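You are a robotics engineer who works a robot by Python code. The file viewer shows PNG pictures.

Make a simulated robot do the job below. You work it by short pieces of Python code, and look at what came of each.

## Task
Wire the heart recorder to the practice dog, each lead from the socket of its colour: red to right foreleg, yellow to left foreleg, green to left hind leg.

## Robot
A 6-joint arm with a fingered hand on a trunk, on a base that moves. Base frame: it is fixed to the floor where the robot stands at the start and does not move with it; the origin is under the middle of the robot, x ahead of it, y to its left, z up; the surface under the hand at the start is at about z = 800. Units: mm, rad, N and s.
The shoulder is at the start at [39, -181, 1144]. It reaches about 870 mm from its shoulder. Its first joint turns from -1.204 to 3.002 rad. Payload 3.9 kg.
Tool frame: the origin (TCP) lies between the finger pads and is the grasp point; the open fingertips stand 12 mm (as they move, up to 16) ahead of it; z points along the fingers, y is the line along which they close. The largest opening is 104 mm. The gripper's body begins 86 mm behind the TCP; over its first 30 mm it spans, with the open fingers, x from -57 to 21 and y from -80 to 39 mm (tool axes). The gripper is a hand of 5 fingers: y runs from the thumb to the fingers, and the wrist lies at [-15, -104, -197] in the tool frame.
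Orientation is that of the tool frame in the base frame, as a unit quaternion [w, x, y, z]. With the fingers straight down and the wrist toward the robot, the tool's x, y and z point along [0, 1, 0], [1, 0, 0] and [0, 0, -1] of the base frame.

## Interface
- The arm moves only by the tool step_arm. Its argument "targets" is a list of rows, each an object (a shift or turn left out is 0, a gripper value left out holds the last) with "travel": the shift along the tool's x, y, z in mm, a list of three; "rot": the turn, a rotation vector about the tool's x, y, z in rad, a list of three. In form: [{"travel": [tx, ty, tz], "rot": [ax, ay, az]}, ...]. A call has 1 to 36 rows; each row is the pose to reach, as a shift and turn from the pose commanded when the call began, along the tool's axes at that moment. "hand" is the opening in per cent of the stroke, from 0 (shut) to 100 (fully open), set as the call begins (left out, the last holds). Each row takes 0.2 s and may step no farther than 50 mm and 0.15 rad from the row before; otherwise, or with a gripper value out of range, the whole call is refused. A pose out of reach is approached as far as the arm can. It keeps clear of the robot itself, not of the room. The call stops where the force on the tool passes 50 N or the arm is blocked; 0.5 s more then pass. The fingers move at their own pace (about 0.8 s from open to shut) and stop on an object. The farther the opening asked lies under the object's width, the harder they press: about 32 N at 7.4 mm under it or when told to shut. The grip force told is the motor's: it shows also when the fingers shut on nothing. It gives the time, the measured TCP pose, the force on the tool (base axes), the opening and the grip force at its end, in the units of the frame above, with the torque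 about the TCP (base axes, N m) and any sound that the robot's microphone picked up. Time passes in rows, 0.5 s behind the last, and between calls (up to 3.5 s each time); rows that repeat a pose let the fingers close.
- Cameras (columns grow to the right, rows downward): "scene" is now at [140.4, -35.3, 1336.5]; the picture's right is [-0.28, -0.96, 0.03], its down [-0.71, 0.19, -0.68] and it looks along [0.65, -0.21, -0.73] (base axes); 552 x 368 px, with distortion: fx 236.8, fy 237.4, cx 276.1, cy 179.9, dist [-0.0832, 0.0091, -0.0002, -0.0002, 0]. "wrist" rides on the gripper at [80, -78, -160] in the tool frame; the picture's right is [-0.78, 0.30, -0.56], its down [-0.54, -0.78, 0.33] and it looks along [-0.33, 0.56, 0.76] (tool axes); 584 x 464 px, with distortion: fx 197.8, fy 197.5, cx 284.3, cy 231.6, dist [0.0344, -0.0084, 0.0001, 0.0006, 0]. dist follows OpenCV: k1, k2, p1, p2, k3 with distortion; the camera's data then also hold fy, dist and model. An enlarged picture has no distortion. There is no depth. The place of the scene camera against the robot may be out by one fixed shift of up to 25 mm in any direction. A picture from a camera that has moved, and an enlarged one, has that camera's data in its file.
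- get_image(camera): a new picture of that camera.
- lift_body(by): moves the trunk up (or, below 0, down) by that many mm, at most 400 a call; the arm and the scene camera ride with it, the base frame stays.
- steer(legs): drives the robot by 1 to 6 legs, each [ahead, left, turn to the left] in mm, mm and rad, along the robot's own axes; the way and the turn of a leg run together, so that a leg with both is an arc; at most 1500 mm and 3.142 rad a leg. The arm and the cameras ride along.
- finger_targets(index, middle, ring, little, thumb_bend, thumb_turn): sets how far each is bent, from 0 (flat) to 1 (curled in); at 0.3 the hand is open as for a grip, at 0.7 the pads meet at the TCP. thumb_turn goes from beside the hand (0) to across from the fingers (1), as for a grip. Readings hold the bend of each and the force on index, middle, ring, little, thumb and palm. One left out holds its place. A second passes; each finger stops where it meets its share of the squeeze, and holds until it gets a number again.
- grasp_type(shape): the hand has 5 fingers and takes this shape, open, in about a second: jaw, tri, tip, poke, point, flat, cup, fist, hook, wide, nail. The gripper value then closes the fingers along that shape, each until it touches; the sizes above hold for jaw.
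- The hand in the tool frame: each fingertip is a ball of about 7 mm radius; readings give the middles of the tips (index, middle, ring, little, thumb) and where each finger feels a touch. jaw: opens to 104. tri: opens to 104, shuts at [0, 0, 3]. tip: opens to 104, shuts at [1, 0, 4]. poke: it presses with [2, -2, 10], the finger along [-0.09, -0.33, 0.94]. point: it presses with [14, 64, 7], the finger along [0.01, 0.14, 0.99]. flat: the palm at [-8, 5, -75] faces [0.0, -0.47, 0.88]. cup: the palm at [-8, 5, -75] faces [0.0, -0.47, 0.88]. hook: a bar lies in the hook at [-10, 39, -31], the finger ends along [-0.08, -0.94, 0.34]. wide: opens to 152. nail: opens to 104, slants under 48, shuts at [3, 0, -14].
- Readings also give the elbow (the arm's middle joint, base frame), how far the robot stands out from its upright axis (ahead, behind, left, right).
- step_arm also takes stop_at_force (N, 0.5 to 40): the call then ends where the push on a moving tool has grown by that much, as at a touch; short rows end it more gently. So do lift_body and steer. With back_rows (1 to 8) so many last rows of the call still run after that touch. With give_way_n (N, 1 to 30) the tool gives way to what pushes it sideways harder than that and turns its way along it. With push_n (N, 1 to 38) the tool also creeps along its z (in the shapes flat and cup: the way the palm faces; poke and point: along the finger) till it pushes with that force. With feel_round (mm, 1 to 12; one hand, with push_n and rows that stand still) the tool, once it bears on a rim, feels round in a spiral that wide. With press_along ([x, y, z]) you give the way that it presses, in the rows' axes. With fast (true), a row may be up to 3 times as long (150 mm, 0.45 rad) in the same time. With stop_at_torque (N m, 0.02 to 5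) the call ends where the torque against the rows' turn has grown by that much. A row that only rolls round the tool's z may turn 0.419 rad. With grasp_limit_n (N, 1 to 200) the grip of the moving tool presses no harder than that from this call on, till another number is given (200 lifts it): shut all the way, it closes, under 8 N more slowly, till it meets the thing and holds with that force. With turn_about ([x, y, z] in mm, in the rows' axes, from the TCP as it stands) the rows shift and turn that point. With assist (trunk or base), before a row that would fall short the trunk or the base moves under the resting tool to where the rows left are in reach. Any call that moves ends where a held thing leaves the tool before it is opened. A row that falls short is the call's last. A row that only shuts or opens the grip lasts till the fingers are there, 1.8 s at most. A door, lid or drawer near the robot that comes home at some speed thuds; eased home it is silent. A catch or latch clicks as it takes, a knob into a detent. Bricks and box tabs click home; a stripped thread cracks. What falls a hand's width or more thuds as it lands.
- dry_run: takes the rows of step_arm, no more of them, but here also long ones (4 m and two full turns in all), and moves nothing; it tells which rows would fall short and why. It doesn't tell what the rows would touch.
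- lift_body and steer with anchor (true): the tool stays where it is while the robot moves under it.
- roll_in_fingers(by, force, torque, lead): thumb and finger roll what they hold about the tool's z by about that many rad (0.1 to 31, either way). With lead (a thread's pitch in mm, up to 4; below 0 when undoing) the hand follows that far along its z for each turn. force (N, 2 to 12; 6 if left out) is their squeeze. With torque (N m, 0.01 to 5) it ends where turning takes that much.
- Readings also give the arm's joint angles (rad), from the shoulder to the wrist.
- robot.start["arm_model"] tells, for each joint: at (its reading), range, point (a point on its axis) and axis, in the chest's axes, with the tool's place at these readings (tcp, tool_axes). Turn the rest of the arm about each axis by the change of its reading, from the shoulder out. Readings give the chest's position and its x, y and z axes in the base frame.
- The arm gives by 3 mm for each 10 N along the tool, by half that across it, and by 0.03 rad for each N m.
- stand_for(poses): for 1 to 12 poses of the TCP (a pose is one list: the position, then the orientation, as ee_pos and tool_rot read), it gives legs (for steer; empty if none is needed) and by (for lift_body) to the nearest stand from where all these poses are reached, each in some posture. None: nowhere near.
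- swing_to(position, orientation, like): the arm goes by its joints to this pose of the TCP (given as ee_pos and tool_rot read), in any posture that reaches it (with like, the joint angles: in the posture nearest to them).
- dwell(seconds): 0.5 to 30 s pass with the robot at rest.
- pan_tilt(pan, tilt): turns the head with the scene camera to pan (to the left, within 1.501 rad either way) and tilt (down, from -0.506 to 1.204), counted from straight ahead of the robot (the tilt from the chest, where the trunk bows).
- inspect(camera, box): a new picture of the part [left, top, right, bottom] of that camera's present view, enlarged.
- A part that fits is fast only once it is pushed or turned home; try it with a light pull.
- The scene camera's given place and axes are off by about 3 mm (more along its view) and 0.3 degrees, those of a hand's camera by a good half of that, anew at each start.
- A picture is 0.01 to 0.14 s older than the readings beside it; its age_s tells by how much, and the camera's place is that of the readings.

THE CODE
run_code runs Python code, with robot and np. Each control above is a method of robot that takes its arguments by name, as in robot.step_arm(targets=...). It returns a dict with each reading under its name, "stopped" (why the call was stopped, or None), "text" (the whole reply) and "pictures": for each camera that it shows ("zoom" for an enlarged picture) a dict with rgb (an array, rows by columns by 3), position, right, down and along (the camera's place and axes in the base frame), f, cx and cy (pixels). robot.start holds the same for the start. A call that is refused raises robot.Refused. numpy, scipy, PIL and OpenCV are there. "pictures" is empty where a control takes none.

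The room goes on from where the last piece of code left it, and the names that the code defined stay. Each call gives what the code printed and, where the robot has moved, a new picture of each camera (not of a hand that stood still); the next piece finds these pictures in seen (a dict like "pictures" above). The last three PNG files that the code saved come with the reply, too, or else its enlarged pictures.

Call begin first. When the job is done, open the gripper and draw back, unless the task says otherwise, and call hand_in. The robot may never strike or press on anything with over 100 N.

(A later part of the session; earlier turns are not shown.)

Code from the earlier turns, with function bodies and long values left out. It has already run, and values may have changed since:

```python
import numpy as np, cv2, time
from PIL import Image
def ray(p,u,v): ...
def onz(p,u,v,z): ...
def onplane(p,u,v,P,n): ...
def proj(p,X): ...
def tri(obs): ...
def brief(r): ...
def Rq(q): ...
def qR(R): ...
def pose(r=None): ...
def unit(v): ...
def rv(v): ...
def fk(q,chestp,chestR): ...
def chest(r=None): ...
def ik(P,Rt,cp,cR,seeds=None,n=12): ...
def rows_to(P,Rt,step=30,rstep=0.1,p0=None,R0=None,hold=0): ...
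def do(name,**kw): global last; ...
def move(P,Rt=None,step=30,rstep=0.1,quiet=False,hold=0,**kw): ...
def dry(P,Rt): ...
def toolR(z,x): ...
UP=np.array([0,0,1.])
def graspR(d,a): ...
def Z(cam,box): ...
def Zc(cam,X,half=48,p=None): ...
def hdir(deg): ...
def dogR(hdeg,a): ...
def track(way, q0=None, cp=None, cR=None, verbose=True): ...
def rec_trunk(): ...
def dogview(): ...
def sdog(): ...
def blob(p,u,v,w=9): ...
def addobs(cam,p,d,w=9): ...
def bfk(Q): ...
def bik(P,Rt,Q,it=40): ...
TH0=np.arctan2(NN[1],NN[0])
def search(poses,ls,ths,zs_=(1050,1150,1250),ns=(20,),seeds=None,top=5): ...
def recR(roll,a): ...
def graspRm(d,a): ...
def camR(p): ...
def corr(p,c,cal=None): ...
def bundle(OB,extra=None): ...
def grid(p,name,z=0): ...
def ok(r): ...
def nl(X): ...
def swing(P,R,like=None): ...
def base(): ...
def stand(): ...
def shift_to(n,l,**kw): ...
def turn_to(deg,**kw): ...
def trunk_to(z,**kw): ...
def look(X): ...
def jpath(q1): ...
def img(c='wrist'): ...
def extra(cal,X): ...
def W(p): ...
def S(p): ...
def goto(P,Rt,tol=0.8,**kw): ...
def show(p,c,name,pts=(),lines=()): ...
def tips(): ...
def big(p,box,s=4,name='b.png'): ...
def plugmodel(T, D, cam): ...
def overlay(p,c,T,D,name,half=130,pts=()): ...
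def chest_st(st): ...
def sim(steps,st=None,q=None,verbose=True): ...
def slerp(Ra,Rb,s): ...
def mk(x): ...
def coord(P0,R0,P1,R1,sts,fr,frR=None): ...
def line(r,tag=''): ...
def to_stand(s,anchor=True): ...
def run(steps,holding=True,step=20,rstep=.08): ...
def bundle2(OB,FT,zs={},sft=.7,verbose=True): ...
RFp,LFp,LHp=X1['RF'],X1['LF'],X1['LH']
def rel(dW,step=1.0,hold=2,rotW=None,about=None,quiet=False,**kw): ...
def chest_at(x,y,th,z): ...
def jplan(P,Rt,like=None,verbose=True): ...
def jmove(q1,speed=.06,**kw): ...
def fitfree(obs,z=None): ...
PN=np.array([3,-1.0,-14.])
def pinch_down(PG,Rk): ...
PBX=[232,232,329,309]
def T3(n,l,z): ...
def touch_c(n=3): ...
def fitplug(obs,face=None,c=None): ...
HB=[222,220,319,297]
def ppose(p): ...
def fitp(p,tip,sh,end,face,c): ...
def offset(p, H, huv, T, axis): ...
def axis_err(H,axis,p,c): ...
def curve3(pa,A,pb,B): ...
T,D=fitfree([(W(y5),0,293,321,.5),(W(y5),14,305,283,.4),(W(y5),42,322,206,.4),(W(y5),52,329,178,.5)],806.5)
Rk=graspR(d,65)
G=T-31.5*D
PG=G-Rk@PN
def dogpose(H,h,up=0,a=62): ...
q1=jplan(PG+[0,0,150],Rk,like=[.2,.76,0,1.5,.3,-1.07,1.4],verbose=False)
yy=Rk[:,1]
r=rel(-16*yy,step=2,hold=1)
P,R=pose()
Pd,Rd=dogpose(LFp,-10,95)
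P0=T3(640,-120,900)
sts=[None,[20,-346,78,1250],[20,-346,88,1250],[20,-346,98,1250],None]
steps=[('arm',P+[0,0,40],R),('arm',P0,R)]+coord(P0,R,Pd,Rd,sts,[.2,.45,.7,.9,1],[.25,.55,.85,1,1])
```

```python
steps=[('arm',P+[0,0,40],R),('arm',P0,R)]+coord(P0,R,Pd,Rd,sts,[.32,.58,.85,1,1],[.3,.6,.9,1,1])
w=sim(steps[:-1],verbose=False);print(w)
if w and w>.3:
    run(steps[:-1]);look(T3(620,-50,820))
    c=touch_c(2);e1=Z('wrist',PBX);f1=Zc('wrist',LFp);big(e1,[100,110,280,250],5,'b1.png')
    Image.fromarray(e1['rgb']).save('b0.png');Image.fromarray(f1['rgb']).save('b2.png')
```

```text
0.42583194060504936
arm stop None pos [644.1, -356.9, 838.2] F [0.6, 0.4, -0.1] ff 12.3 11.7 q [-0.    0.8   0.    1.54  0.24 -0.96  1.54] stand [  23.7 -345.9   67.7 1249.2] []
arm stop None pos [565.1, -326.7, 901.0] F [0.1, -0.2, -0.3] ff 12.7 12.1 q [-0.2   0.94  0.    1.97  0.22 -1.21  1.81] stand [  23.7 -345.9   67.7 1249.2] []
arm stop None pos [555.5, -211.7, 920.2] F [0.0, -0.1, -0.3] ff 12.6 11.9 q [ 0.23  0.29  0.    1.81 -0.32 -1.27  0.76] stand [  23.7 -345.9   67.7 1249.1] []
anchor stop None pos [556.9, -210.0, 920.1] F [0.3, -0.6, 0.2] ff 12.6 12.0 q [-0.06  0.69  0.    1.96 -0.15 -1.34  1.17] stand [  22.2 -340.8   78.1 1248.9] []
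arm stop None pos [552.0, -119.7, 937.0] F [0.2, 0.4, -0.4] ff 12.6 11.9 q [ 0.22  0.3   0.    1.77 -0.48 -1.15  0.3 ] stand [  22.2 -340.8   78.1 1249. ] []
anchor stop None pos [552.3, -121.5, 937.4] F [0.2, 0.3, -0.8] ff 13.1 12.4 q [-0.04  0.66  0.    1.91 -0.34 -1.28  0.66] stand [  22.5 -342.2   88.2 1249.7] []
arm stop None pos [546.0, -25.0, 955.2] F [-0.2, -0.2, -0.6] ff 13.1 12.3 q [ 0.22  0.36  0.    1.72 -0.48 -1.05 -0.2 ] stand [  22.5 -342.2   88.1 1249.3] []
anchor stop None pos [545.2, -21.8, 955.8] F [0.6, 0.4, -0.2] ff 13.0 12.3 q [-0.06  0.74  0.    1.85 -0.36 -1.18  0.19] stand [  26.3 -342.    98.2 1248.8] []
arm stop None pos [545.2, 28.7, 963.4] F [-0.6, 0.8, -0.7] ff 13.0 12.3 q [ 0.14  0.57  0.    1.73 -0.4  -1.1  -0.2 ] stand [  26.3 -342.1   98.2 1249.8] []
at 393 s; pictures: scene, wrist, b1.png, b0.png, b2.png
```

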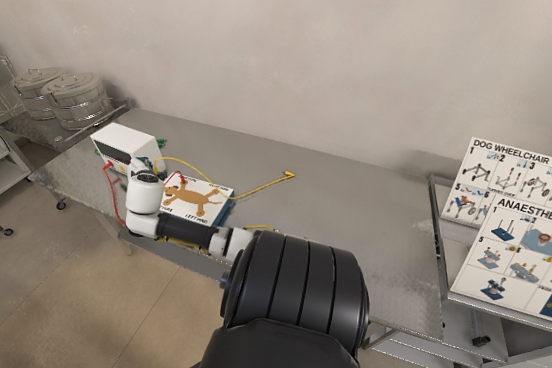

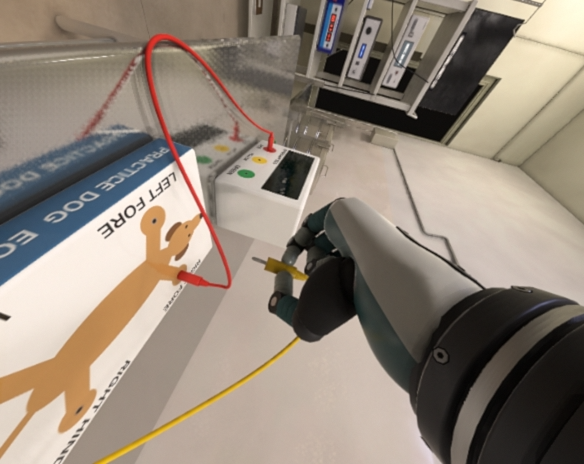

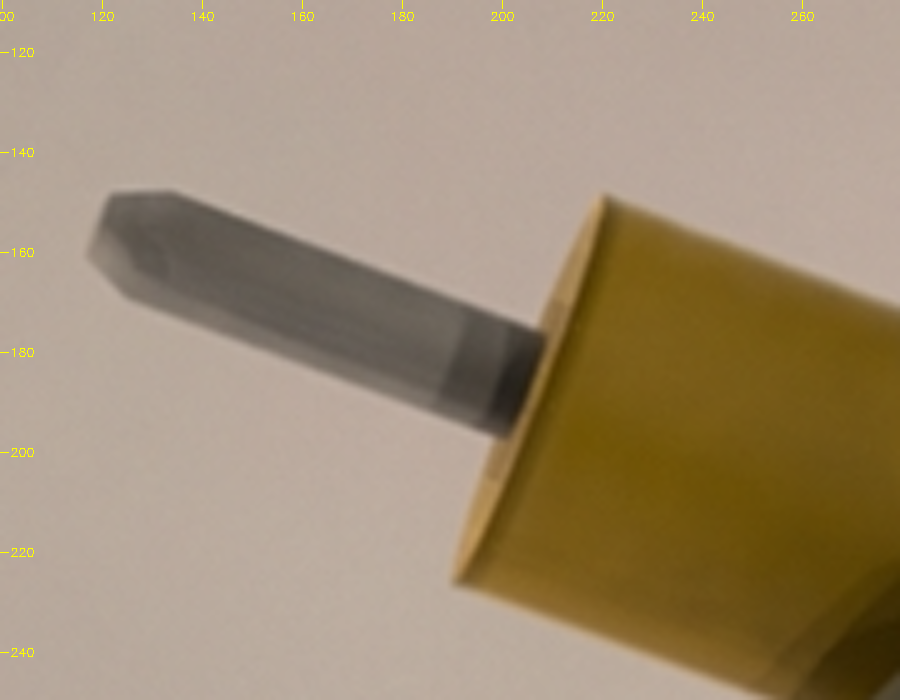

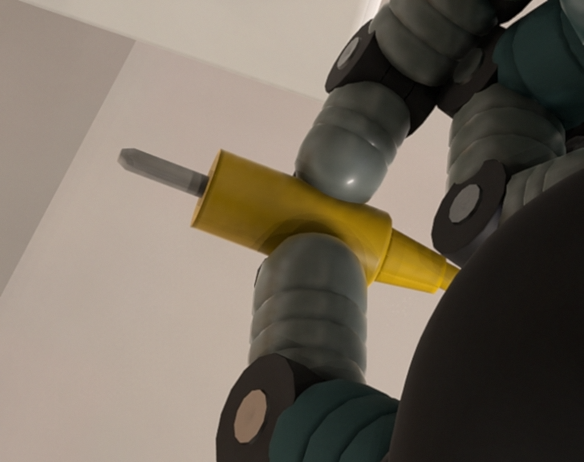

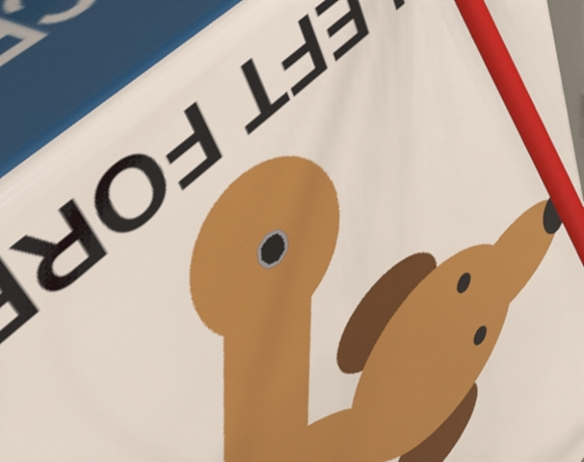

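```python
Tt,Dt=fitp(e1,(119.5,154.5),(205.5,187),(441,276),.11,c)
hl=blob(f1,273,248,20);print(onz(W(f1),*hl,842.7),LFp)
HL=(onz(W(f1),*hl,842.7)+LFp+[522.2,28.4,842.7])/3
Rd=dogR(-10,60)
r=move(HL+[0,0,35]-Rd@Tt,Rd,step=8)
f2=Zc('wrist',HL+[0,0,15],half=70)
r=move(HL+[0,0,6]-Rd@Tt,Rd,step=3,stop_at_force=4,hold=2)
e2=Z('wrist',HB);big(e2,[100,150,260,270],6,'b1.png');Image.fromarray(f2['rgb']).save('b0.png');Image.fromarray(e2['rgb']).save('b2.png')
```

```text
tip [32.924 -3.855 -2.391] dir [ 0.955 -0.054  0.293] a 73.0 side -3.1 pinch s 31.5 face 0.10 res [-0.5 -0.2  1.   0.4 -0.4 -0.2  0.   0.1 -0.1 -0.3]
[520.57   29.663 842.7  ] [522.794  30.318 842.568]
stop None | t 395.0 pos [540.1, 29.6, 905.2] q [0.5, 0.074, 0.862, -0.043] F [0.8, -0.1, 0.2] T [0.0, -0.01, -0.01] open 4.9 grip 13.4
   joints [0.101, 0.51, 0.0, 1.606, -0.478, -0.97, -0.112] base [-89.1, -331.3, 1.375] trunk [-353.0, 104.0] ff [13.1, 0.1, 0.0, 0.1, 12.3, 0.0]
   >> touch: [[2.9, 4.1, -11.0], -, -, -, [3.9, -8.1, -12.9]]
   >> joints allow a turn about the tool's z of: [2.618, -2.793]
stop None | t 397.5 pos [541.0, 29.9, 875.7] q [0.496, 0.078, 0.864, -0.045] F [-0.4, 0.4, -0.5] T [0.02, -0.02, 0.04] open 4.9 grip 13.4
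   joints [0.103, 0.476, 0.0, 1.517, -0.536, -0.902, -0.056] base [-89.1, -331.3, 1.375] trunk [-353.0, 104.0] ff [13.1, 0.0, 0.0, 0.0, 12.3, 0.0]
   >> mean force: [0.11, -0.17, 0.05]
   >> touch: [[3.3, 3.5, -11.2], -, -, -, [2.8, -8.7, -11.6]]
   >> joints allow a turn about the tool's z of: [2.269, -2.443]
at 398 s; pictures: scene, wrist, b1.png, b0.png, b2.png
```

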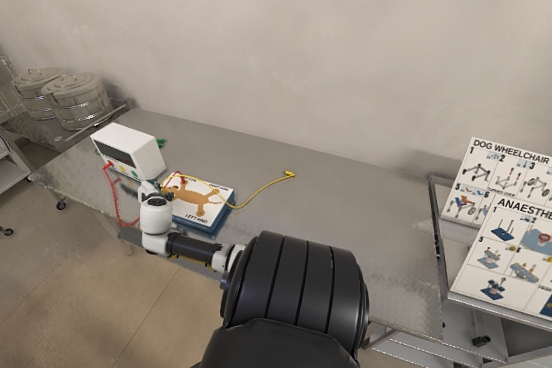

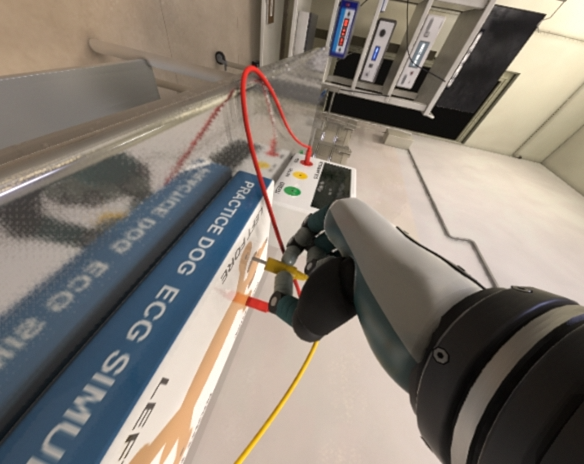

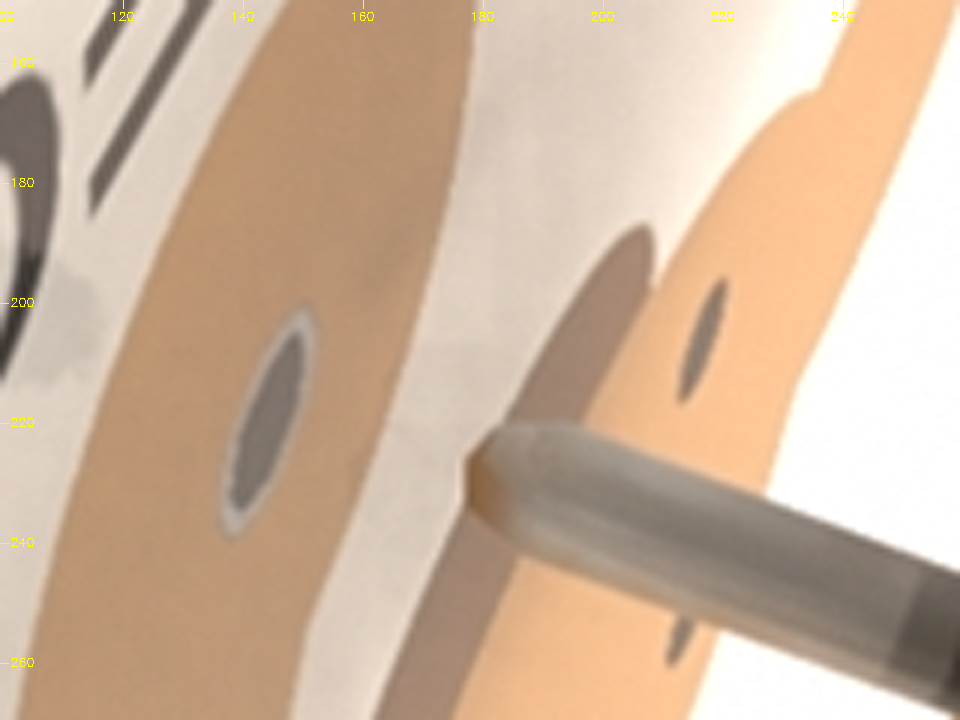

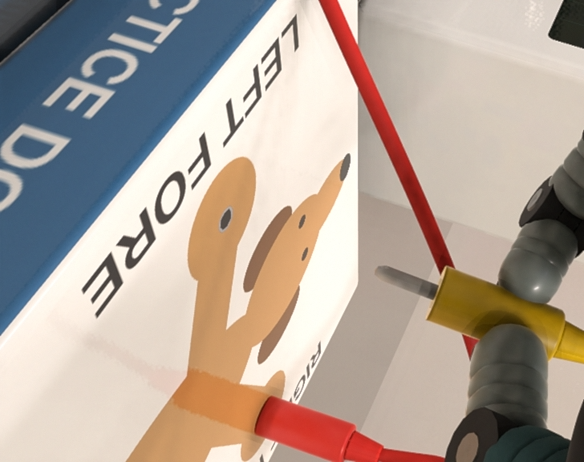

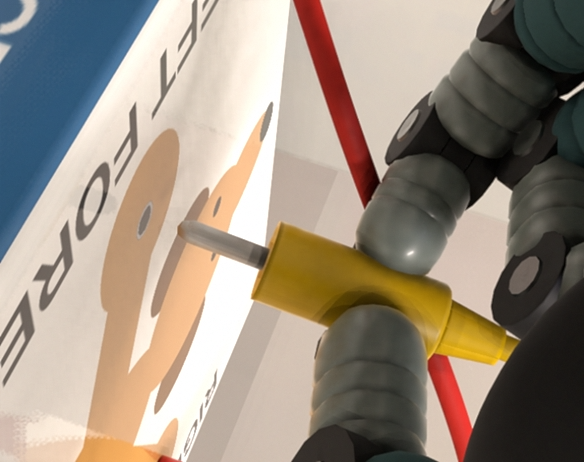

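```python
c=touch_c(1);e2=Z('wrist',HB)
Tt,Dt=fitp(e2,(177.5,229),(265.5,261),(502,347),.11,c)
a_,lat,v=offset(e2,HL,(144,220),Tt,-UP)
side=lat-v*(lat@v)
r=rel(side-1.3*v-UP*(a_-1.5),step=1,hold=2)
e2=Z('wrist',HB);big(e2,[130,180,270,285],7,'b1.png')
```

```text
tip [32.969 -4.352 -2.38 ] dir [ 0.952 -0.068  0.299] a 72.5 side -3.9 pinch s 31.2 face 0.10 res [-0.1 -0.   0.6 -0.  -0.6 -0.6  0.1  1.  -0.2 -0.3]
along 5.2  away from camera 0.3  sideways 0.3   (hole vs model [ 0.  -0.2 -0.1])
stop None | t 399.7 pos [540.8, 30.7, 872.6] q [0.496, 0.078, 0.864, -0.045] F [-0.2, 0.1, -0.7] T [0.02, 0.01, -0.01] open 4.9 grip 13.4
   joints [0.099, 0.473, 0.0, 1.511, -0.543, -0.895, -0.047] base [-89.1, -331.3, 1.375] trunk [-353.0, 104.0] ff [13.2, 0.0, 0.0, 0.0, 12.4, 0.1]
   >> mean force: [0.16, -0.28, -0.14]
   >> touch: [[2.5, 4.2, -11.0], -, -, -, [3.3, -7.7, -11.7]]
   >> joints allow a turn about the tool's z of: [2.269, -2.443]
at 400 s; pictures: scene, wrist, b1.png
```

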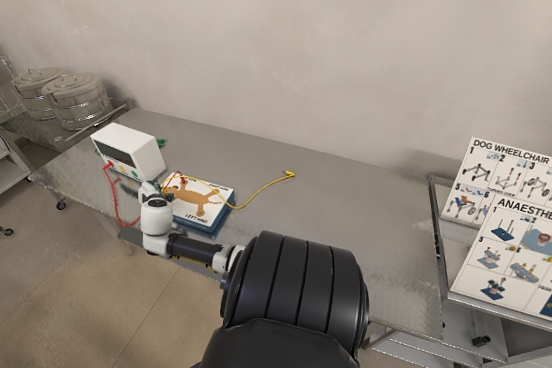

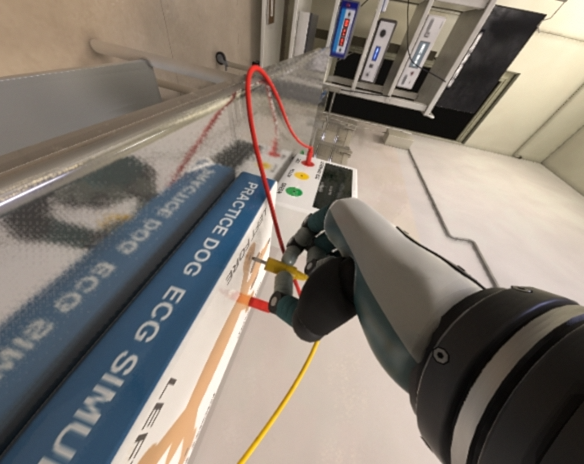

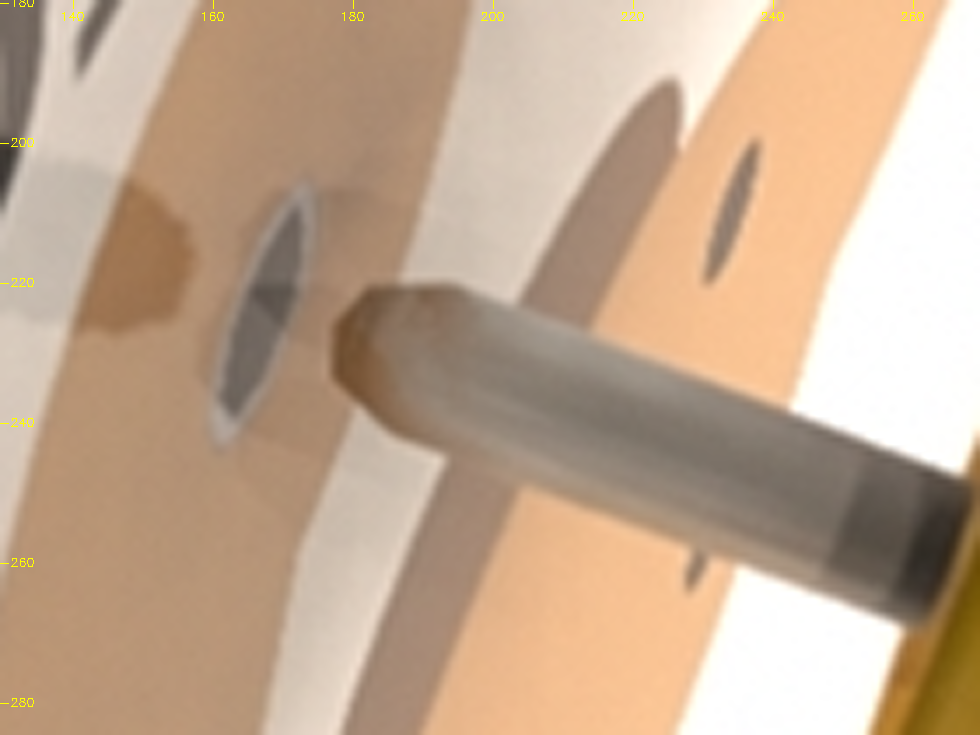

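```python
r=rel([0,0,-4.3],step=.5,hold=3)
c=touch_c(2);e2=Z('wrist',HB);big(e2,[150,190,310,310],6,'b1.png')
a_,lat=axis_err(HL,-UP,e2,c);print(ppose(e2)[1]@Dt)
```

```text
stop None | t 402.2 pos [538.6, 30.2, 867.9] q [0.496, 0.078, 0.864, -0.044] F [0.2, 0.8, 1.1] T [0.03, 0.0, -0.03] open 4.9 grip 13.3
   joints [0.096, 0.468, 0.0, 1.501, -0.555, -0.885, -0.037] base [-89.1, -331.3, 1.375] trunk [-353.0, 104.0] ff [13.2, 0.0, 0.0, 0.0, 12.0, 0.0]
   >> mean force: [0.36, 0.07, 0.83]
   >> touch: [[3.1, 3.2, -10.8], -, -, -, [3.0, -7.9, -11.8]]
   >> joints allow a turn about the tool's z of: [2.094, -2.443]
pinch to hole: along 28.1 across [-4.4 -2.7  0. ] 5.2
[-0.233 -0.026 -0.972]
at 403 s; pictures: scene, wrist, b1.png
```

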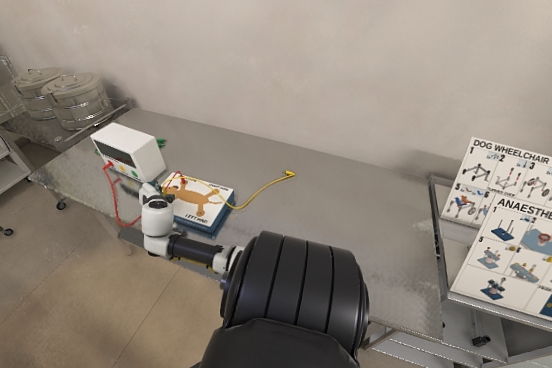

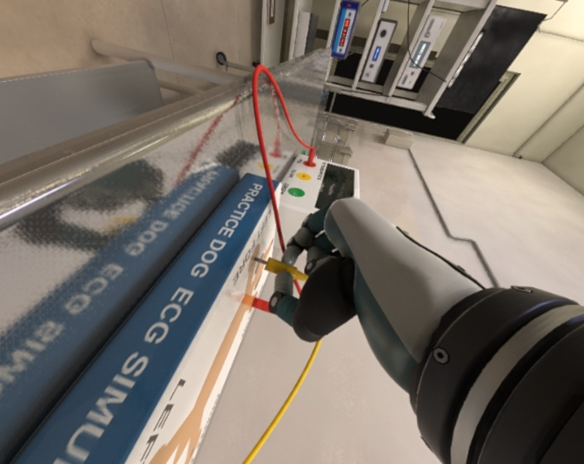

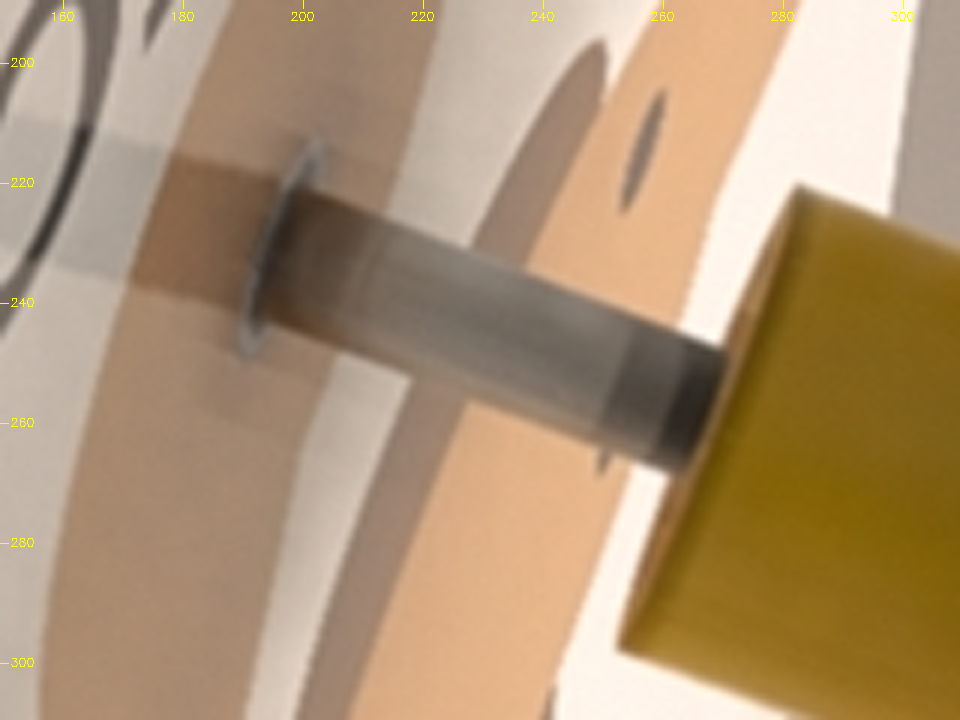

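```python
r=rel([-5.9,-1.3,0],step=.6,hold=3)
e0=Z('wrist',HB)
r=rel([0,0,-6],step=.5,hold=3,stop_at_force=12)
if ok(r): r=rel([0,0,-6],step=.5,hold=3,stop_at_force=10)
c=touch_c(1);e2=Z('wrist',HB);axis_err(HL,-UP,e2,c)
```

```text
stop None | t 406.4 pos [532.9, 28.5, 870.0] q [0.496, 0.078, 0.864, -0.045] F [1.6, 2.0, 1.0] T [0.08, -0.08, -0.02] open 2.2 grip 29.7
   joints [0.087, 0.459, 0.0, 1.52, -0.565, -0.895, -0.035] base [-89.1, -331.3, 1.375] trunk [-353.0, 104.0] ff [27.9, 0.0, 0.1, 0.0, 25.4, 0.0]
   >> mean force: [2.33, 1.91, 0.4]
   >> touch: [[4.9, 4.2, -9.2], -, -, -, [4.0, -7.8, -10.0]]
   >> joints allow a turn about the tool's z of: [2.269, -2.618]
stop None | t 409.6 pos [534.5, 28.6, 865.1] q [0.496, 0.078, 0.864, -0.044] F [1.6, 1.8, 2.7] T [0.05, -0.03, 0.0] open 1.4 grip 30.2
   joints [0.089, 0.454, 0.0, 1.501, -0.578, -0.881, -0.023] base [-89.1, -331.3, 1.375] trunk [-353.0, 104.0] ff [28.6, 0.0, 0.1, 0.1, 26.1, 0.0]
   >> mean force: [1.82, 1.78, 3.54]
   >> touch: [[4.7, 6.0, -9.7], -, -, -, [3.5, -7.3, -10.6]]
   >> joints allow a turn about the tool's z of: [2.094, -2.443]
stop None | t 412.8 pos [534.1, 28.8, 862.5] q [0.498, 0.078, 0.863, -0.042] F [0.8, -0.6, 9.7] T [0.04, 0.04, 0.0] open 1.0 grip 30.4
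   joints [0.091, 0.449, 0.0, 1.487, -0.59, -0.867, -0.016] base [-89.1, -331.3, 1.375] trunk [-353.0, 104.0] ff [28.8, 0.0, 0.0, 0.1, 28.1, 0.0]
   >> mean force: [0.7, 0.79, 9.13]
   >> touch: [[4.4, 5.5, -9.8], -, -, -, [2.4, -7.1, -9.6]]
   >> joints allow a turn about the tool's z of: [2.094, -2.443]
pinch to hole: along 21.4 across [-1.1 -2.8  0. ] 3.0
at 413 s; pictures: scene, wrist, 468_zoom.png, 472_zoom.png
```

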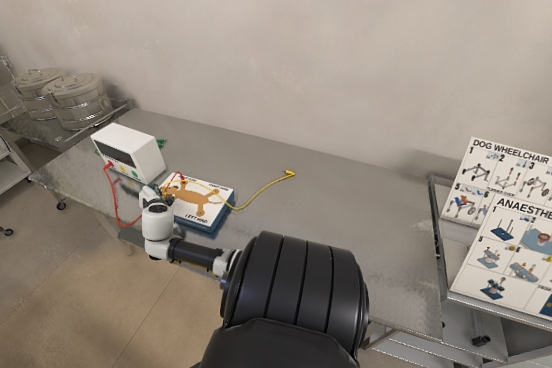

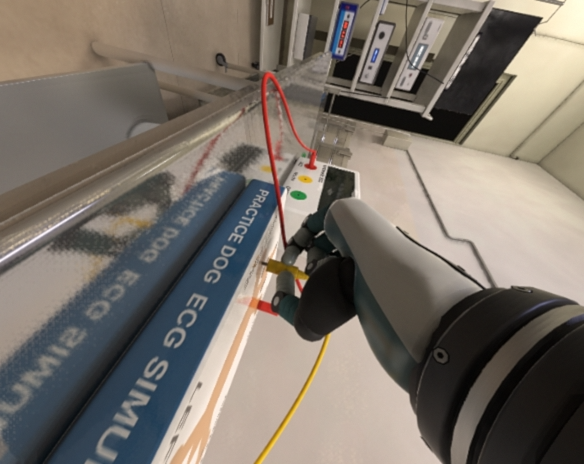

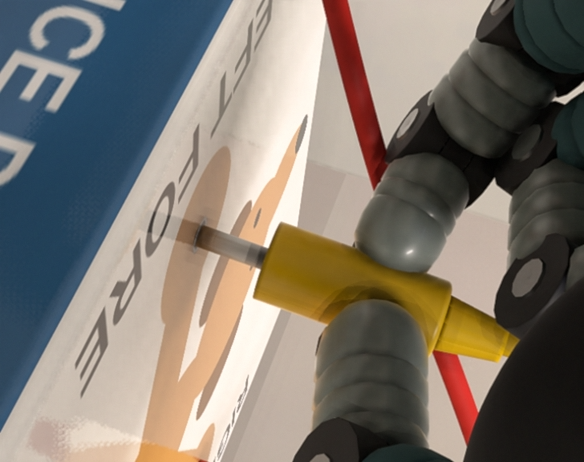

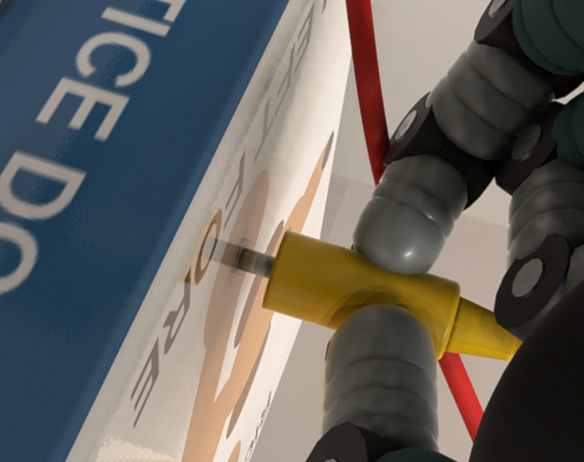

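```python
r=rel([0,0,-5],step=.5,hold=3,stop_at_force=7)
e0=Z('wrist',HB)
if ok(r):
    r=rel([0,0,-4.5],step=.5,hold=3,stop_at_force=6)
    e2=Z('wrist',HB)
```

```text
stop None | t 416.1 pos [533.3, 30.2, 859.8] q [0.497, 0.078, 0.863, -0.041] F [-0.7, -0.3, 14.1] T [0.1, 0.08, 0.0] open 1.2 grip 30.1
   joints [0.093, 0.447, 0.0, 1.473, -0.6, -0.855, -0.005] base [-89.1, -331.3, 1.375] trunk [-353.0, 104.0] ff [29.3, 0.0, 0.0, 0.0, 30.4, 0.0]
   >> mean force: [-1.37, -0.54, 13.66]
   >> touch: [[1.7, 5.5, -10.5], -, -, -, [1.8, -6.9, -9.7]]
   >> joints allow a turn about the tool's z of: [2.094, -2.443]
stop None | t 418.7 pos [533.4, 29.3, 856.5] q [0.498, 0.078, 0.863, -0.04] F [-1.4, -0.7, 14.6] T [0.04, 0.1, 0.03] open 1.3 grip 30.0
   joints [0.093, 0.442, 0.0, 1.461, -0.611, -0.845, 0.007] base [-89.1, -331.3, 1.375] trunk [-353.0, 104.0] ff [29.7, 0.0, 0.0, 0.0, 31.1, 0.1]
   >> mean force: [-1.09, -1.29, 14.9]
   >> touch: [[2.2, 5.2, -9.1], -, -, -, [2.1, -6.9, -10.3]]
   >> joints allow a turn about the tool's z of: [1.92, -2.443]
   >> heard: snap
at 419 s; pictures: scene, wrist, 475_zoom.png, 477_zoom.png
```

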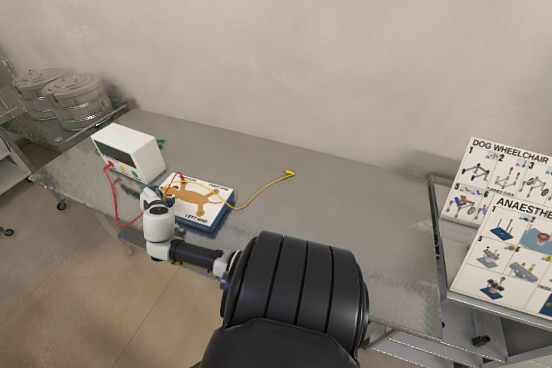

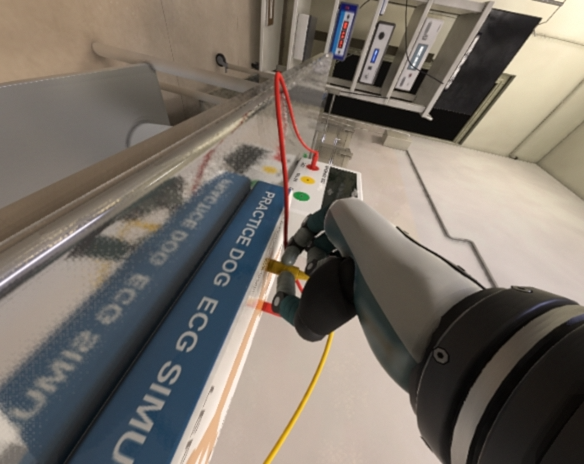

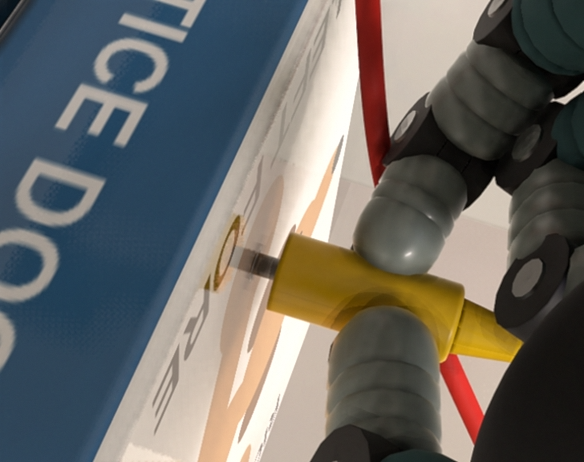

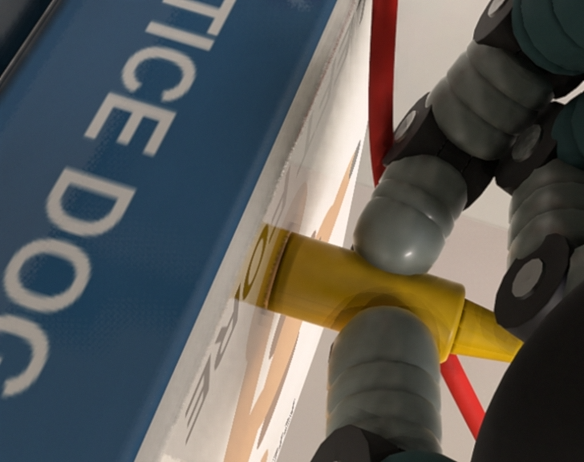

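```python
r=rel([0,0,-1.5],step=.5,hold=2,stop_at_force=5)
P,R=pose();dn=(R.T@-UP).tolist()
r=do('step_arm',targets=[{}]*14,push_n=2,press_along=dn);brief(r)
r=do('step_arm',targets=[{}]*5,hand=22);brief(r)
e0=Z('wrist',HB)
P,R=pose()
r=move(P-28*hdir(-10)+[0,0,28],R,step=4,stop_at_force=4)
e1=Z('wrist',[180,160,380,330])
if ok(r): r=move(P-45*hdir(-10)+[0,0,140],R,step=12,stop_at_force=4)
c1=Zc('scene',T3(800,-80,806),half=46)
```

```text
stop None | t 419.9 pos [533.3, 29.4, 856.3] q [0.498, 0.078, 0.863, -0.04] F [-1.4, -2.1, 17.8] T [0.03, 0.1, 0.0] open 1.3 grip 29.6
   joints [0.093, 0.442, 0.0, 1.459, -0.613, -0.841, 0.009] base [-89.1, -331.3, 1.375] trunk [-353.0, 104.0] ff [29.6, 0.0, 0.1, 0.1, 31.3, 0.0]
   >> mean force: [-0.69, -1.86, 16.23]
   >> touch: [[1.8, 4.0, -10.4], -, -, -, [2.7, -7.3, -10.0]]
   >> joints allow a turn about the tool's z of: [1.92, -2.269]
stop None | t 422.9 pos [532.1, 29.3, 856.4] q [0.496, 0.078, 0.864, -0.044] F [-2.9, 2.3, 1.7] T [0.06, -0.02, 0.01] open 1.2 grip 29.5
   joints [0.089, 0.445, 0.0, 1.477, -0.595, -0.86, -0.007] base [-89.1, -331.3, 1.375] trunk [-353.0, 104.0] ff [29.9, 0.0, 0.0, 0.1, 29.2, 0.0]
   >> mean force: [-1.54, 1.51, 3.56]
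   >> touch: [[3.3, 4.9, -9.9], -, -, -, [2.2, -7.1, -10.6]]
   >> joints allow a turn about the tool's z of: [2.094, -2.443]
stop None | t 424.7 pos [533.5, 28.2, 856.3] q [0.495, 0.078, 0.864, -0.045] F [-0.9, 0.6, 1.1] T [0.02, -0.02, 0.0] open 23.5 grip 0.0
   joints [0.089, 0.447, 0.0, 1.477, -0.593, -0.862, -0.009] base [-89.1, -331.3, 1.375] trunk [-353.0, 104.0] ff [0.1, 0.0, 0.0, 0.0, 0.0, 0.0]
   >> mean force: [-0.52, 0.46, 0.68]
   >> joints allow a turn about the tool's z of: [2.094, -2.443]
stop None | t 427.7 pos [506.9, 34.2, 884.4] q [0.495, 0.079, 0.864, -0.044] F [0.1, 0.6, -0.1] T [-0.03, 0.03, 0.0] open 23.4 grip 0.0
   joints [0.094, 0.401, 0.0, 1.602, -0.581, -0.97, -0.101] base [-89.1, -331.3, 1.375] trunk [-353.0, 104.0] ff [0.0, 0.1, 0.0, 0.1, 0.1, 0.0]
   >> joints allow a turn about the tool's z of: [2.443, -2.967]
stop None | t 432.6 pos [487.6, 36.2, 996.2] q [0.495, 0.078, 0.864, -0.045] F [0.0, 0.1, 0.4] T [0.0, -0.02, 0.04] open 23.4 grip 0.1
   joints [0.199, 0.44, 0.0, 1.885, -0.433, -1.285, -0.339] base [-89.1, -331.3, 1.375] trunk [-353.0, 104.0] ff [0.0, 0.0, 0.1, 0.0, 0.1, 0.0]
   >> joints allow a turn about the tool's z of: [2.618, -1.396]
at 433 s; pictures: scene, wrist, 482_zoom.png, 484_zoom.png, 487_zoom.png
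```

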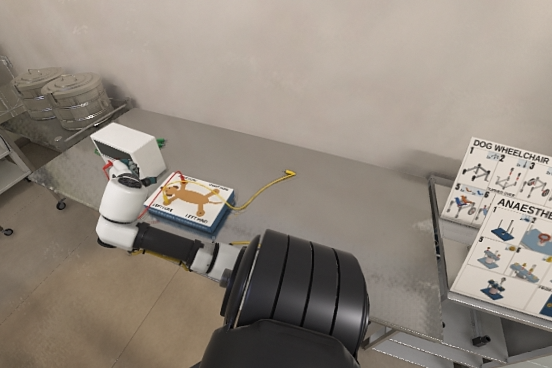

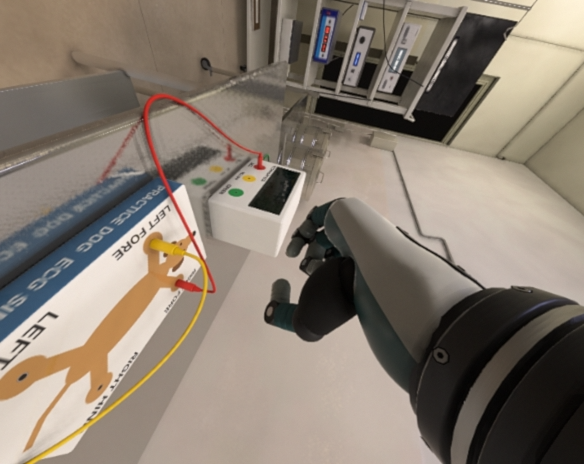

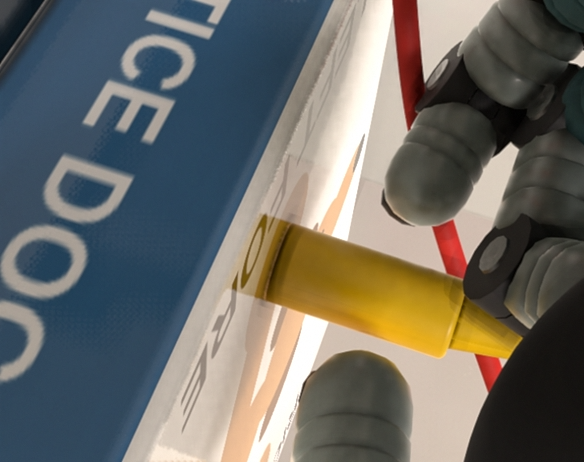

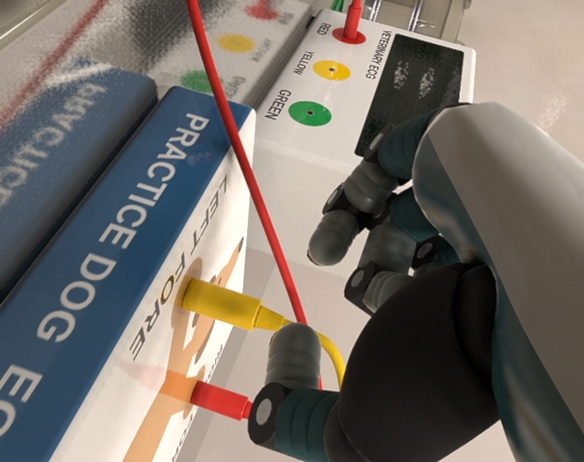

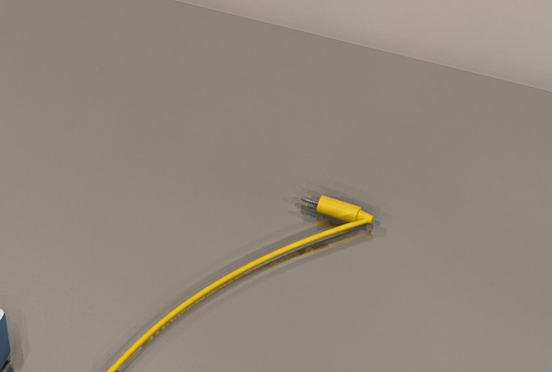

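```python
T,D=fitfree([(S(c1),0,301,201,.8),(S(c1),14,319,205,.8),(S(c1),52,374,219,.8)],806.5);J=T-52*D;print(nl(T),nl(J))
print([nl(onz(S(c1),u,v,804)) for u,v in [(340,229),(300,243),(250,267),(200,295)]])
def tdir(psi): return hdir(psi+np.degrees(TH0))
LS=range(-500,1001,50);THS=range(-40,101,10)
for psi in (85,50,35,20,5):
    dd=tdir(psi);Rk=graspR(dd,65);print('psi',psi);search([(J+21*dd-Rk@PN,Rk),(J+21*dd+[0,0,80],Rk)],LS,THS,zs_=(1050,1150,1250),top=3)
```

```text
tip [ 739.37  -364.066  806.581] dir [0.299 0.954 0.003] psi 92.1 res [-0.5 -0.3  0.8  0.4 -0.3 -0.2  0.  -0. ]
[818. -97. 807.] [ 820. -149.  806.]
[array([ 805., -130.,  804.]), array([ 781., -110.,  804.]), array([748., -87., 804.]), array([712., -66., 804.])]
psi 85
  0.75 (20, -350, 60, 1150) [ 0.61  0.64  0.    1.14  0.26 -1.    1.09] [ 0.67  0.73  0.    1.32  0.33 -1.24  1.1 ] elbow z [929, 955]
  0.75 (20, -250, 50, 1150) [ 0.6   0.6   0.    1.21  0.34 -1.02  0.94] [ 0.67  0.68  0.    1.38  0.4  -1.25  0.97] elbow z [921, 947]
  0.73 (20, -100, 40, 1150) [ 0.56  0.68  0.    1.24  0.56 -1.    0.74] [ 0.62  0.78  0.    1.4   0.62 -1.21  0.81] elbow z [929, 957]
psi 50
  0.71 (20, 100, 30, 1150) [ 0.64  0.65  0.    1.06  0.22 -0.99  1.15] [ 0.7   0.74  0.    1.25  0.29 -1.23  1.15] elbow z [936, 960]
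  0.70 (20, 50, 30, 1150) [ 0.68  0.55  0.    1.08  0.1  -1.03  1.2 ] [ 0.75  0.62  0.    1.27  0.16 -1.28  1.16] elbow z [927, 949]
  0.66 (20, -50, 50, 1250) [ 0.3   0.69  0.    0.95  0.06 -0.82  1.63] [ 0.19  0.88  0.    1.3   0.24 -1.08  1.67] elbow z [1014, 1047]
psi 35
  0.69 (20, 100, 30, 1150) [ 0.71  0.57  0.    0.98 -0.04 -1.07  1.43] [ 0.77  0.64  0.    1.18  0.04 -1.32  1.37] elbow z [935, 957]
  0.63 (20, 50, 30, 1150) [ 0.75  0.48  0.    0.98 -0.14 -1.11  1.47] [ 0.81  0.53  0.    1.18 -0.08 -1.35  1.39] elbow z [930, 950]
  0.63 (20, 150, 30, 1150) [ 0.69  0.66  0.    0.94  0.07 -1.01  1.39] [ 0.73  0.75  0.    1.15  0.15 -1.26  1.34] elbow z [946, 968]
psi 20
  0.59 (20, 100, 30, 1150) [ 0.82  0.51  0.    0.82 -0.25 -1.15  1.69] [ 0.87  0.56  0.    1.04 -0.19 -1.39  1.58] elbow z [947, 964]
  0.57 (20, 50, 30, 1150) [ 0.86  0.42  0.    0.81 -0.34 -1.18  1.73] [ 0.91  0.46  0.    1.03 -0.29 -1.42  1.6 ] elbow z [946, 962]
  0.55 (20, 100, 40, 1150) [ 0.52  0.77  0.    1.05  0.01 -1.24  1.83] [ 0.54  0.89  0.    1.25  0.13 -1.46  1.77] elbow z [943, 973]
psi 5
  0.47 (20, 150, 40, 1150) [ 0.65  0.78  0.    0.82 -0.08 -1.27  1.96] [ 0.66  0.88  0.    1.05  0.02 -1.51  1.89] elbow z [960, 984]
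  0.44 (20, 100, 40, 1150) [ 0.7   0.69  0.    0.84 -0.17 -1.33  1.99] [ 0.73  0.78  0.    1.06 -0.1  -1.57  1.89] elbow z [952, 973]
  0.40 (20, 50, 40, 1150) [ 0.76  0.6   0.    0.83 -0.27 -1.37  2.01] [ 0.8   0.67  0.    1.04 -0.22 -1.6   1.89] elbow z [948, 967]
at 433 s; pictures: none, as the robot has not moved
```

```python
st=stand()
if run([('ride',[st[0],st[1],st[2],1335]),('ride',[22,60,st[2],1335]),('ride',[22,60,32,1335])],holding=False):
    look(J)
    Rk=graspR(D,65);Ph=J+44*D-Rk@PN
    q1=jplan(T3(700,-150,1060),Rk,like=[.4,.8,0,1.3,.6,-1.1,.7])
    k3=Zc('wrist',J+20*D)
```

```text
ride stop None pos [487.9, 35.7, 1079.3] F [-0.2, -0.9, 1.4] ff 0.0 0.0 q [ 0.19  0.42  0.    1.85 -0.45 -1.26 -0.35] stand [  26.3 -342.1   98.2 1334.7] []
ride stop None pos [617.9, 415.0, 1082.5] F [0.1, 0.6, 0.1] ff 0.0 0.0 q [ 0.19  0.42  0.    1.85 -0.44 -1.27 -0.35] stand [  17.5   62.6   98.1 1336.3] []
ride stop None pos [609.1, -330.3, 1082.3] F [-0.2, 0.4, 0.3] ff 0.0 0.0 q [ 0.19  0.42  0.    1.85 -0.44 -1.27 -0.35] stand [  20.6   56.9   32.2 1336.1] []
no ik [[-0.13   1.356  0.     1.665  1.28  -0.713  0.786]] [0.065]
at 442 s; pictures: scene, wrist, 494_zoom.png
```

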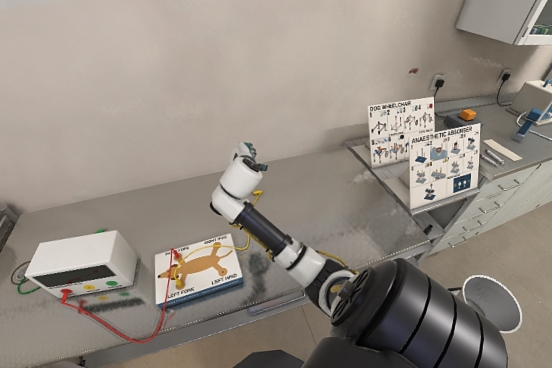

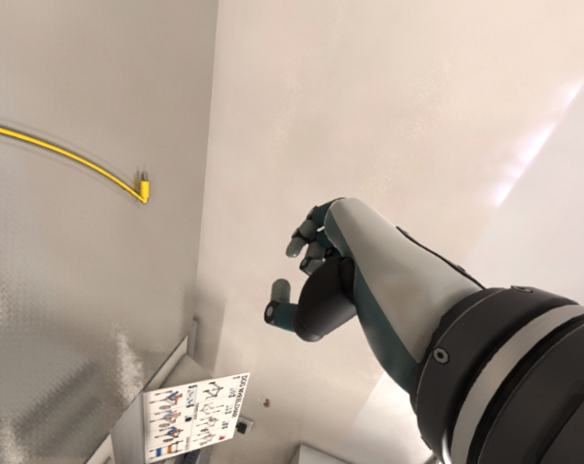

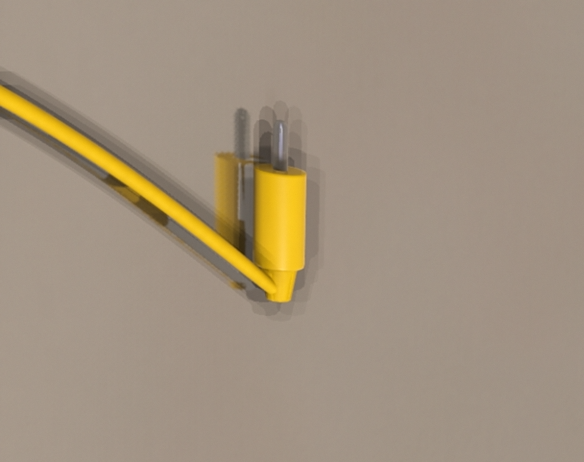

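```python
T,D=fitfree([(W(k3),0,282,120,.5),(W(k3),14,280,172,.5),(W(k3),42,279,265,.5),(W(k3),52,279,299,.5),(S(c1),0,301,201,1.5),(S(c1),52,374,219,1.5)],806.5);J=T-52*D;print(nl(T),nl(J))
print([nl(onz(W(k3),u,v,804)) for u,v in [(240,262),(200,232),(150,197),(100,162)]])
psi0=np.degrees(np.arctan2(D[1],D[0])-TH0)
def sweep_pose(psi,yaw,z=795.5):
    R=graspR(tdir(yaw),65);X=J+44*tdir(psi);p=X-R@PN;p[2]=z;return p,R
p0,R0=sweep_pose(psi0,80)
q1=jplan(p0+[0,0,190],R0,like=[.5,.8,0,1.1,.6,-1.1,.7])
st=stand()
sw=[('arm',*sweep_pose(psi0-70*f,80-50*f)) for f in np.linspace(.1,1,10)]
sim([('ride',[st[0],st[1],st[2],1250]),('anchor',[st[0],st[1],st[2],1160]),('arm',p0,R0)]+sw[4::5],q=q1)
```

```text
tip [ 742.065 -362.594  806.334] dir [0.359 0.933 0.022] psi 88.4 res [-0.5  0.7  0.5 -0.8  0.3  0.9  0.1  0.1 -1.3 -1.3 -2.   0.7 -0.5 -1.1]
[821. -95. 806.] [ 819. -147.  805.]
[array([ 808., -134.,  804.]), array([ 796., -123.,  804.]), array([ 783., -112.,  804.]), array([ 770., -102.,  804.])]
goal q [ 0.664  0.664  0.     0.945  0.636 -0.953  0.484]
tcp [ 683. -105. 1086.] elbow [ 270. -155. 1047.] wrist [ 506.  -26. 1198.]
tcp [ 718.  -97. 1051.] elbow [ 294. -154. 1060.] wrist [ 551.  -40. 1189.]
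tcp [ 746.  -93. 1021.] elbow [ 317. -153. 1075.] wrist [ 593.  -60. 1181.]
tcp [769. -92. 999.] elbow [ 338. -154. 1092.] wrist [ 630.  -84. 1174.]
tcp [788. -92. 986.] elbow [ 357. -155. 1110.] wrist [ 661. -113. 1168.]
tcp [805. -95. 981.] elbow [ 374. -158. 1130.] wrist [ 685. -144. 1163.]
tcp [ 822. -100.  985.] elbow [ 388. -161. 1150.] wrist [ 702. -177. 1158.]
ride [  20.7   57.    32.3 1250. ] tcp [ 825. -107.  901.] q [ 0.64  0.68  0.    1.01  0.65 -0.96  0.52] margin 0.83 sv 0.23 jump 0.06 elbow [ 391. -174. 1059.] lowest over table 1059
anchor [  20.7   57.    32.3 1160. ] tcp [ 825. -107.  901.] q [ 0.68  0.82  0.    1.28  0.71 -1.18  0.66] margin 0.83 sv 0.25 jump 0.10 elbow [ 404. -204.  986.] lowest over table 986
arm [  20.7   57.    32.3 1160. ] tcp [ 822. -100.  796.] q [ 0.6   0.71  0.    1.12  0.67 -0.95  0.58] margin 0.86 sv 0.25 jump 0.06 elbow [ 388. -183.  953.] lowest over table 953
arm [  20.7   57.    32.3 1160. ] tcp [ 848. -109.  796.] q [ 0.68  0.58  0.    1.02  0.18 -0.97  1.11] margin 0.73 sv 0.26 jump 0.11 elbow [ 396. -139.  945.] lowest over table 944
arm [  20.7   57.    32.3 1160. ] tcp [ 864. -132.  796.] q [ 0.85  0.49  0.    0.75 -0.22 -1.03  1.57] margin 0.64 sv 0.22 jump 0.10 elbow [419. -93. 965.] lowest over table 945
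at 442 s; pictures: none, as the robot has not moved
```

```python
r=jmove(q1)
if ok(r) and run([('ride',[st[0],st[1],st[2],1250]),('anchor',[st[0],st[1],st[2],1160])],holding=False):
    r=goto(p0+[0,0,25],R0,hand=20,step=12)
    r=move(p0,R0,step=2,stop_at_force=3)
    a1=Z('wrist',[215,215,365,335]);show(a1,'w','a1.png',[T,J]+tips())
```

```text
jmove stop None pos [741.8, -372.5, 981.0] F [0.4, 0.5, -0.4] ff 0.1 0.1 q [ 0.65  0.67  0.    0.96  0.65 -0.95  0.48] stand [  20.7   57.    32.3 1335.3] []
ride stop None pos [739.4, -371.3, 896.2] F [0.4, -0.3, -0.1] ff 0.0 0.0 q [ 0.63  0.69  0.    1.02  0.66 -0.96  0.51] stand [  20.7   57.    32.3 1250.7] []
anchor stop None pos [739.6, -371.1, 896.7] F [0.0, -0.3, 0.3] ff 0.0 0.0 q [ 0.66  0.83  0.    1.3   0.73 -1.18  0.67] stand [  20.7   57.    32.3 1157. ] []
stop None | t 453.5 pos [741.8, -367.8, 819.7] q [-0.108, 0.846, 0.489, 0.184] F [-0.3, -0.4, 0.5] T [-0.02, 0.0, -0.01] open 19.8 grip 0.0
   joints [0.609, 0.745, 0.0, 1.19, 0.665, -1.026, 0.632] base [38.5, 46.8, 0.224] trunk [-263.0, 195.0] ff [0.0, 0.1, 0.0, 0.1, 0.1, 0.0]
   >> joints allow a turn about the tool's z of: [1.222, -0.873]
stop None | t 456.6 pos [742.8, -367.7, 796.2] q [-0.111, 0.843, 0.492, 0.188] F [0.2, -0.6, 1.4] T [-0.06, 0.03, 0.01] open 19.8 grip 0.1
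   joints [0.602, 0.726, 0.0, 1.134, 0.681, -0.969, 0.588] base [38.5, 46.8, 0.222] trunk [-263.0, 195.0] ff [0.0, 0.0, 1.4, 0.0, 0.0, 0.0]
   >> touch: [-, -, [-26.5, 5.5, -30.1], -, -]
   >> joints allow a turn about the tool's z of: [1.047, -0.698]
at 457 s; pictures: scene, wrist, a1.png
```

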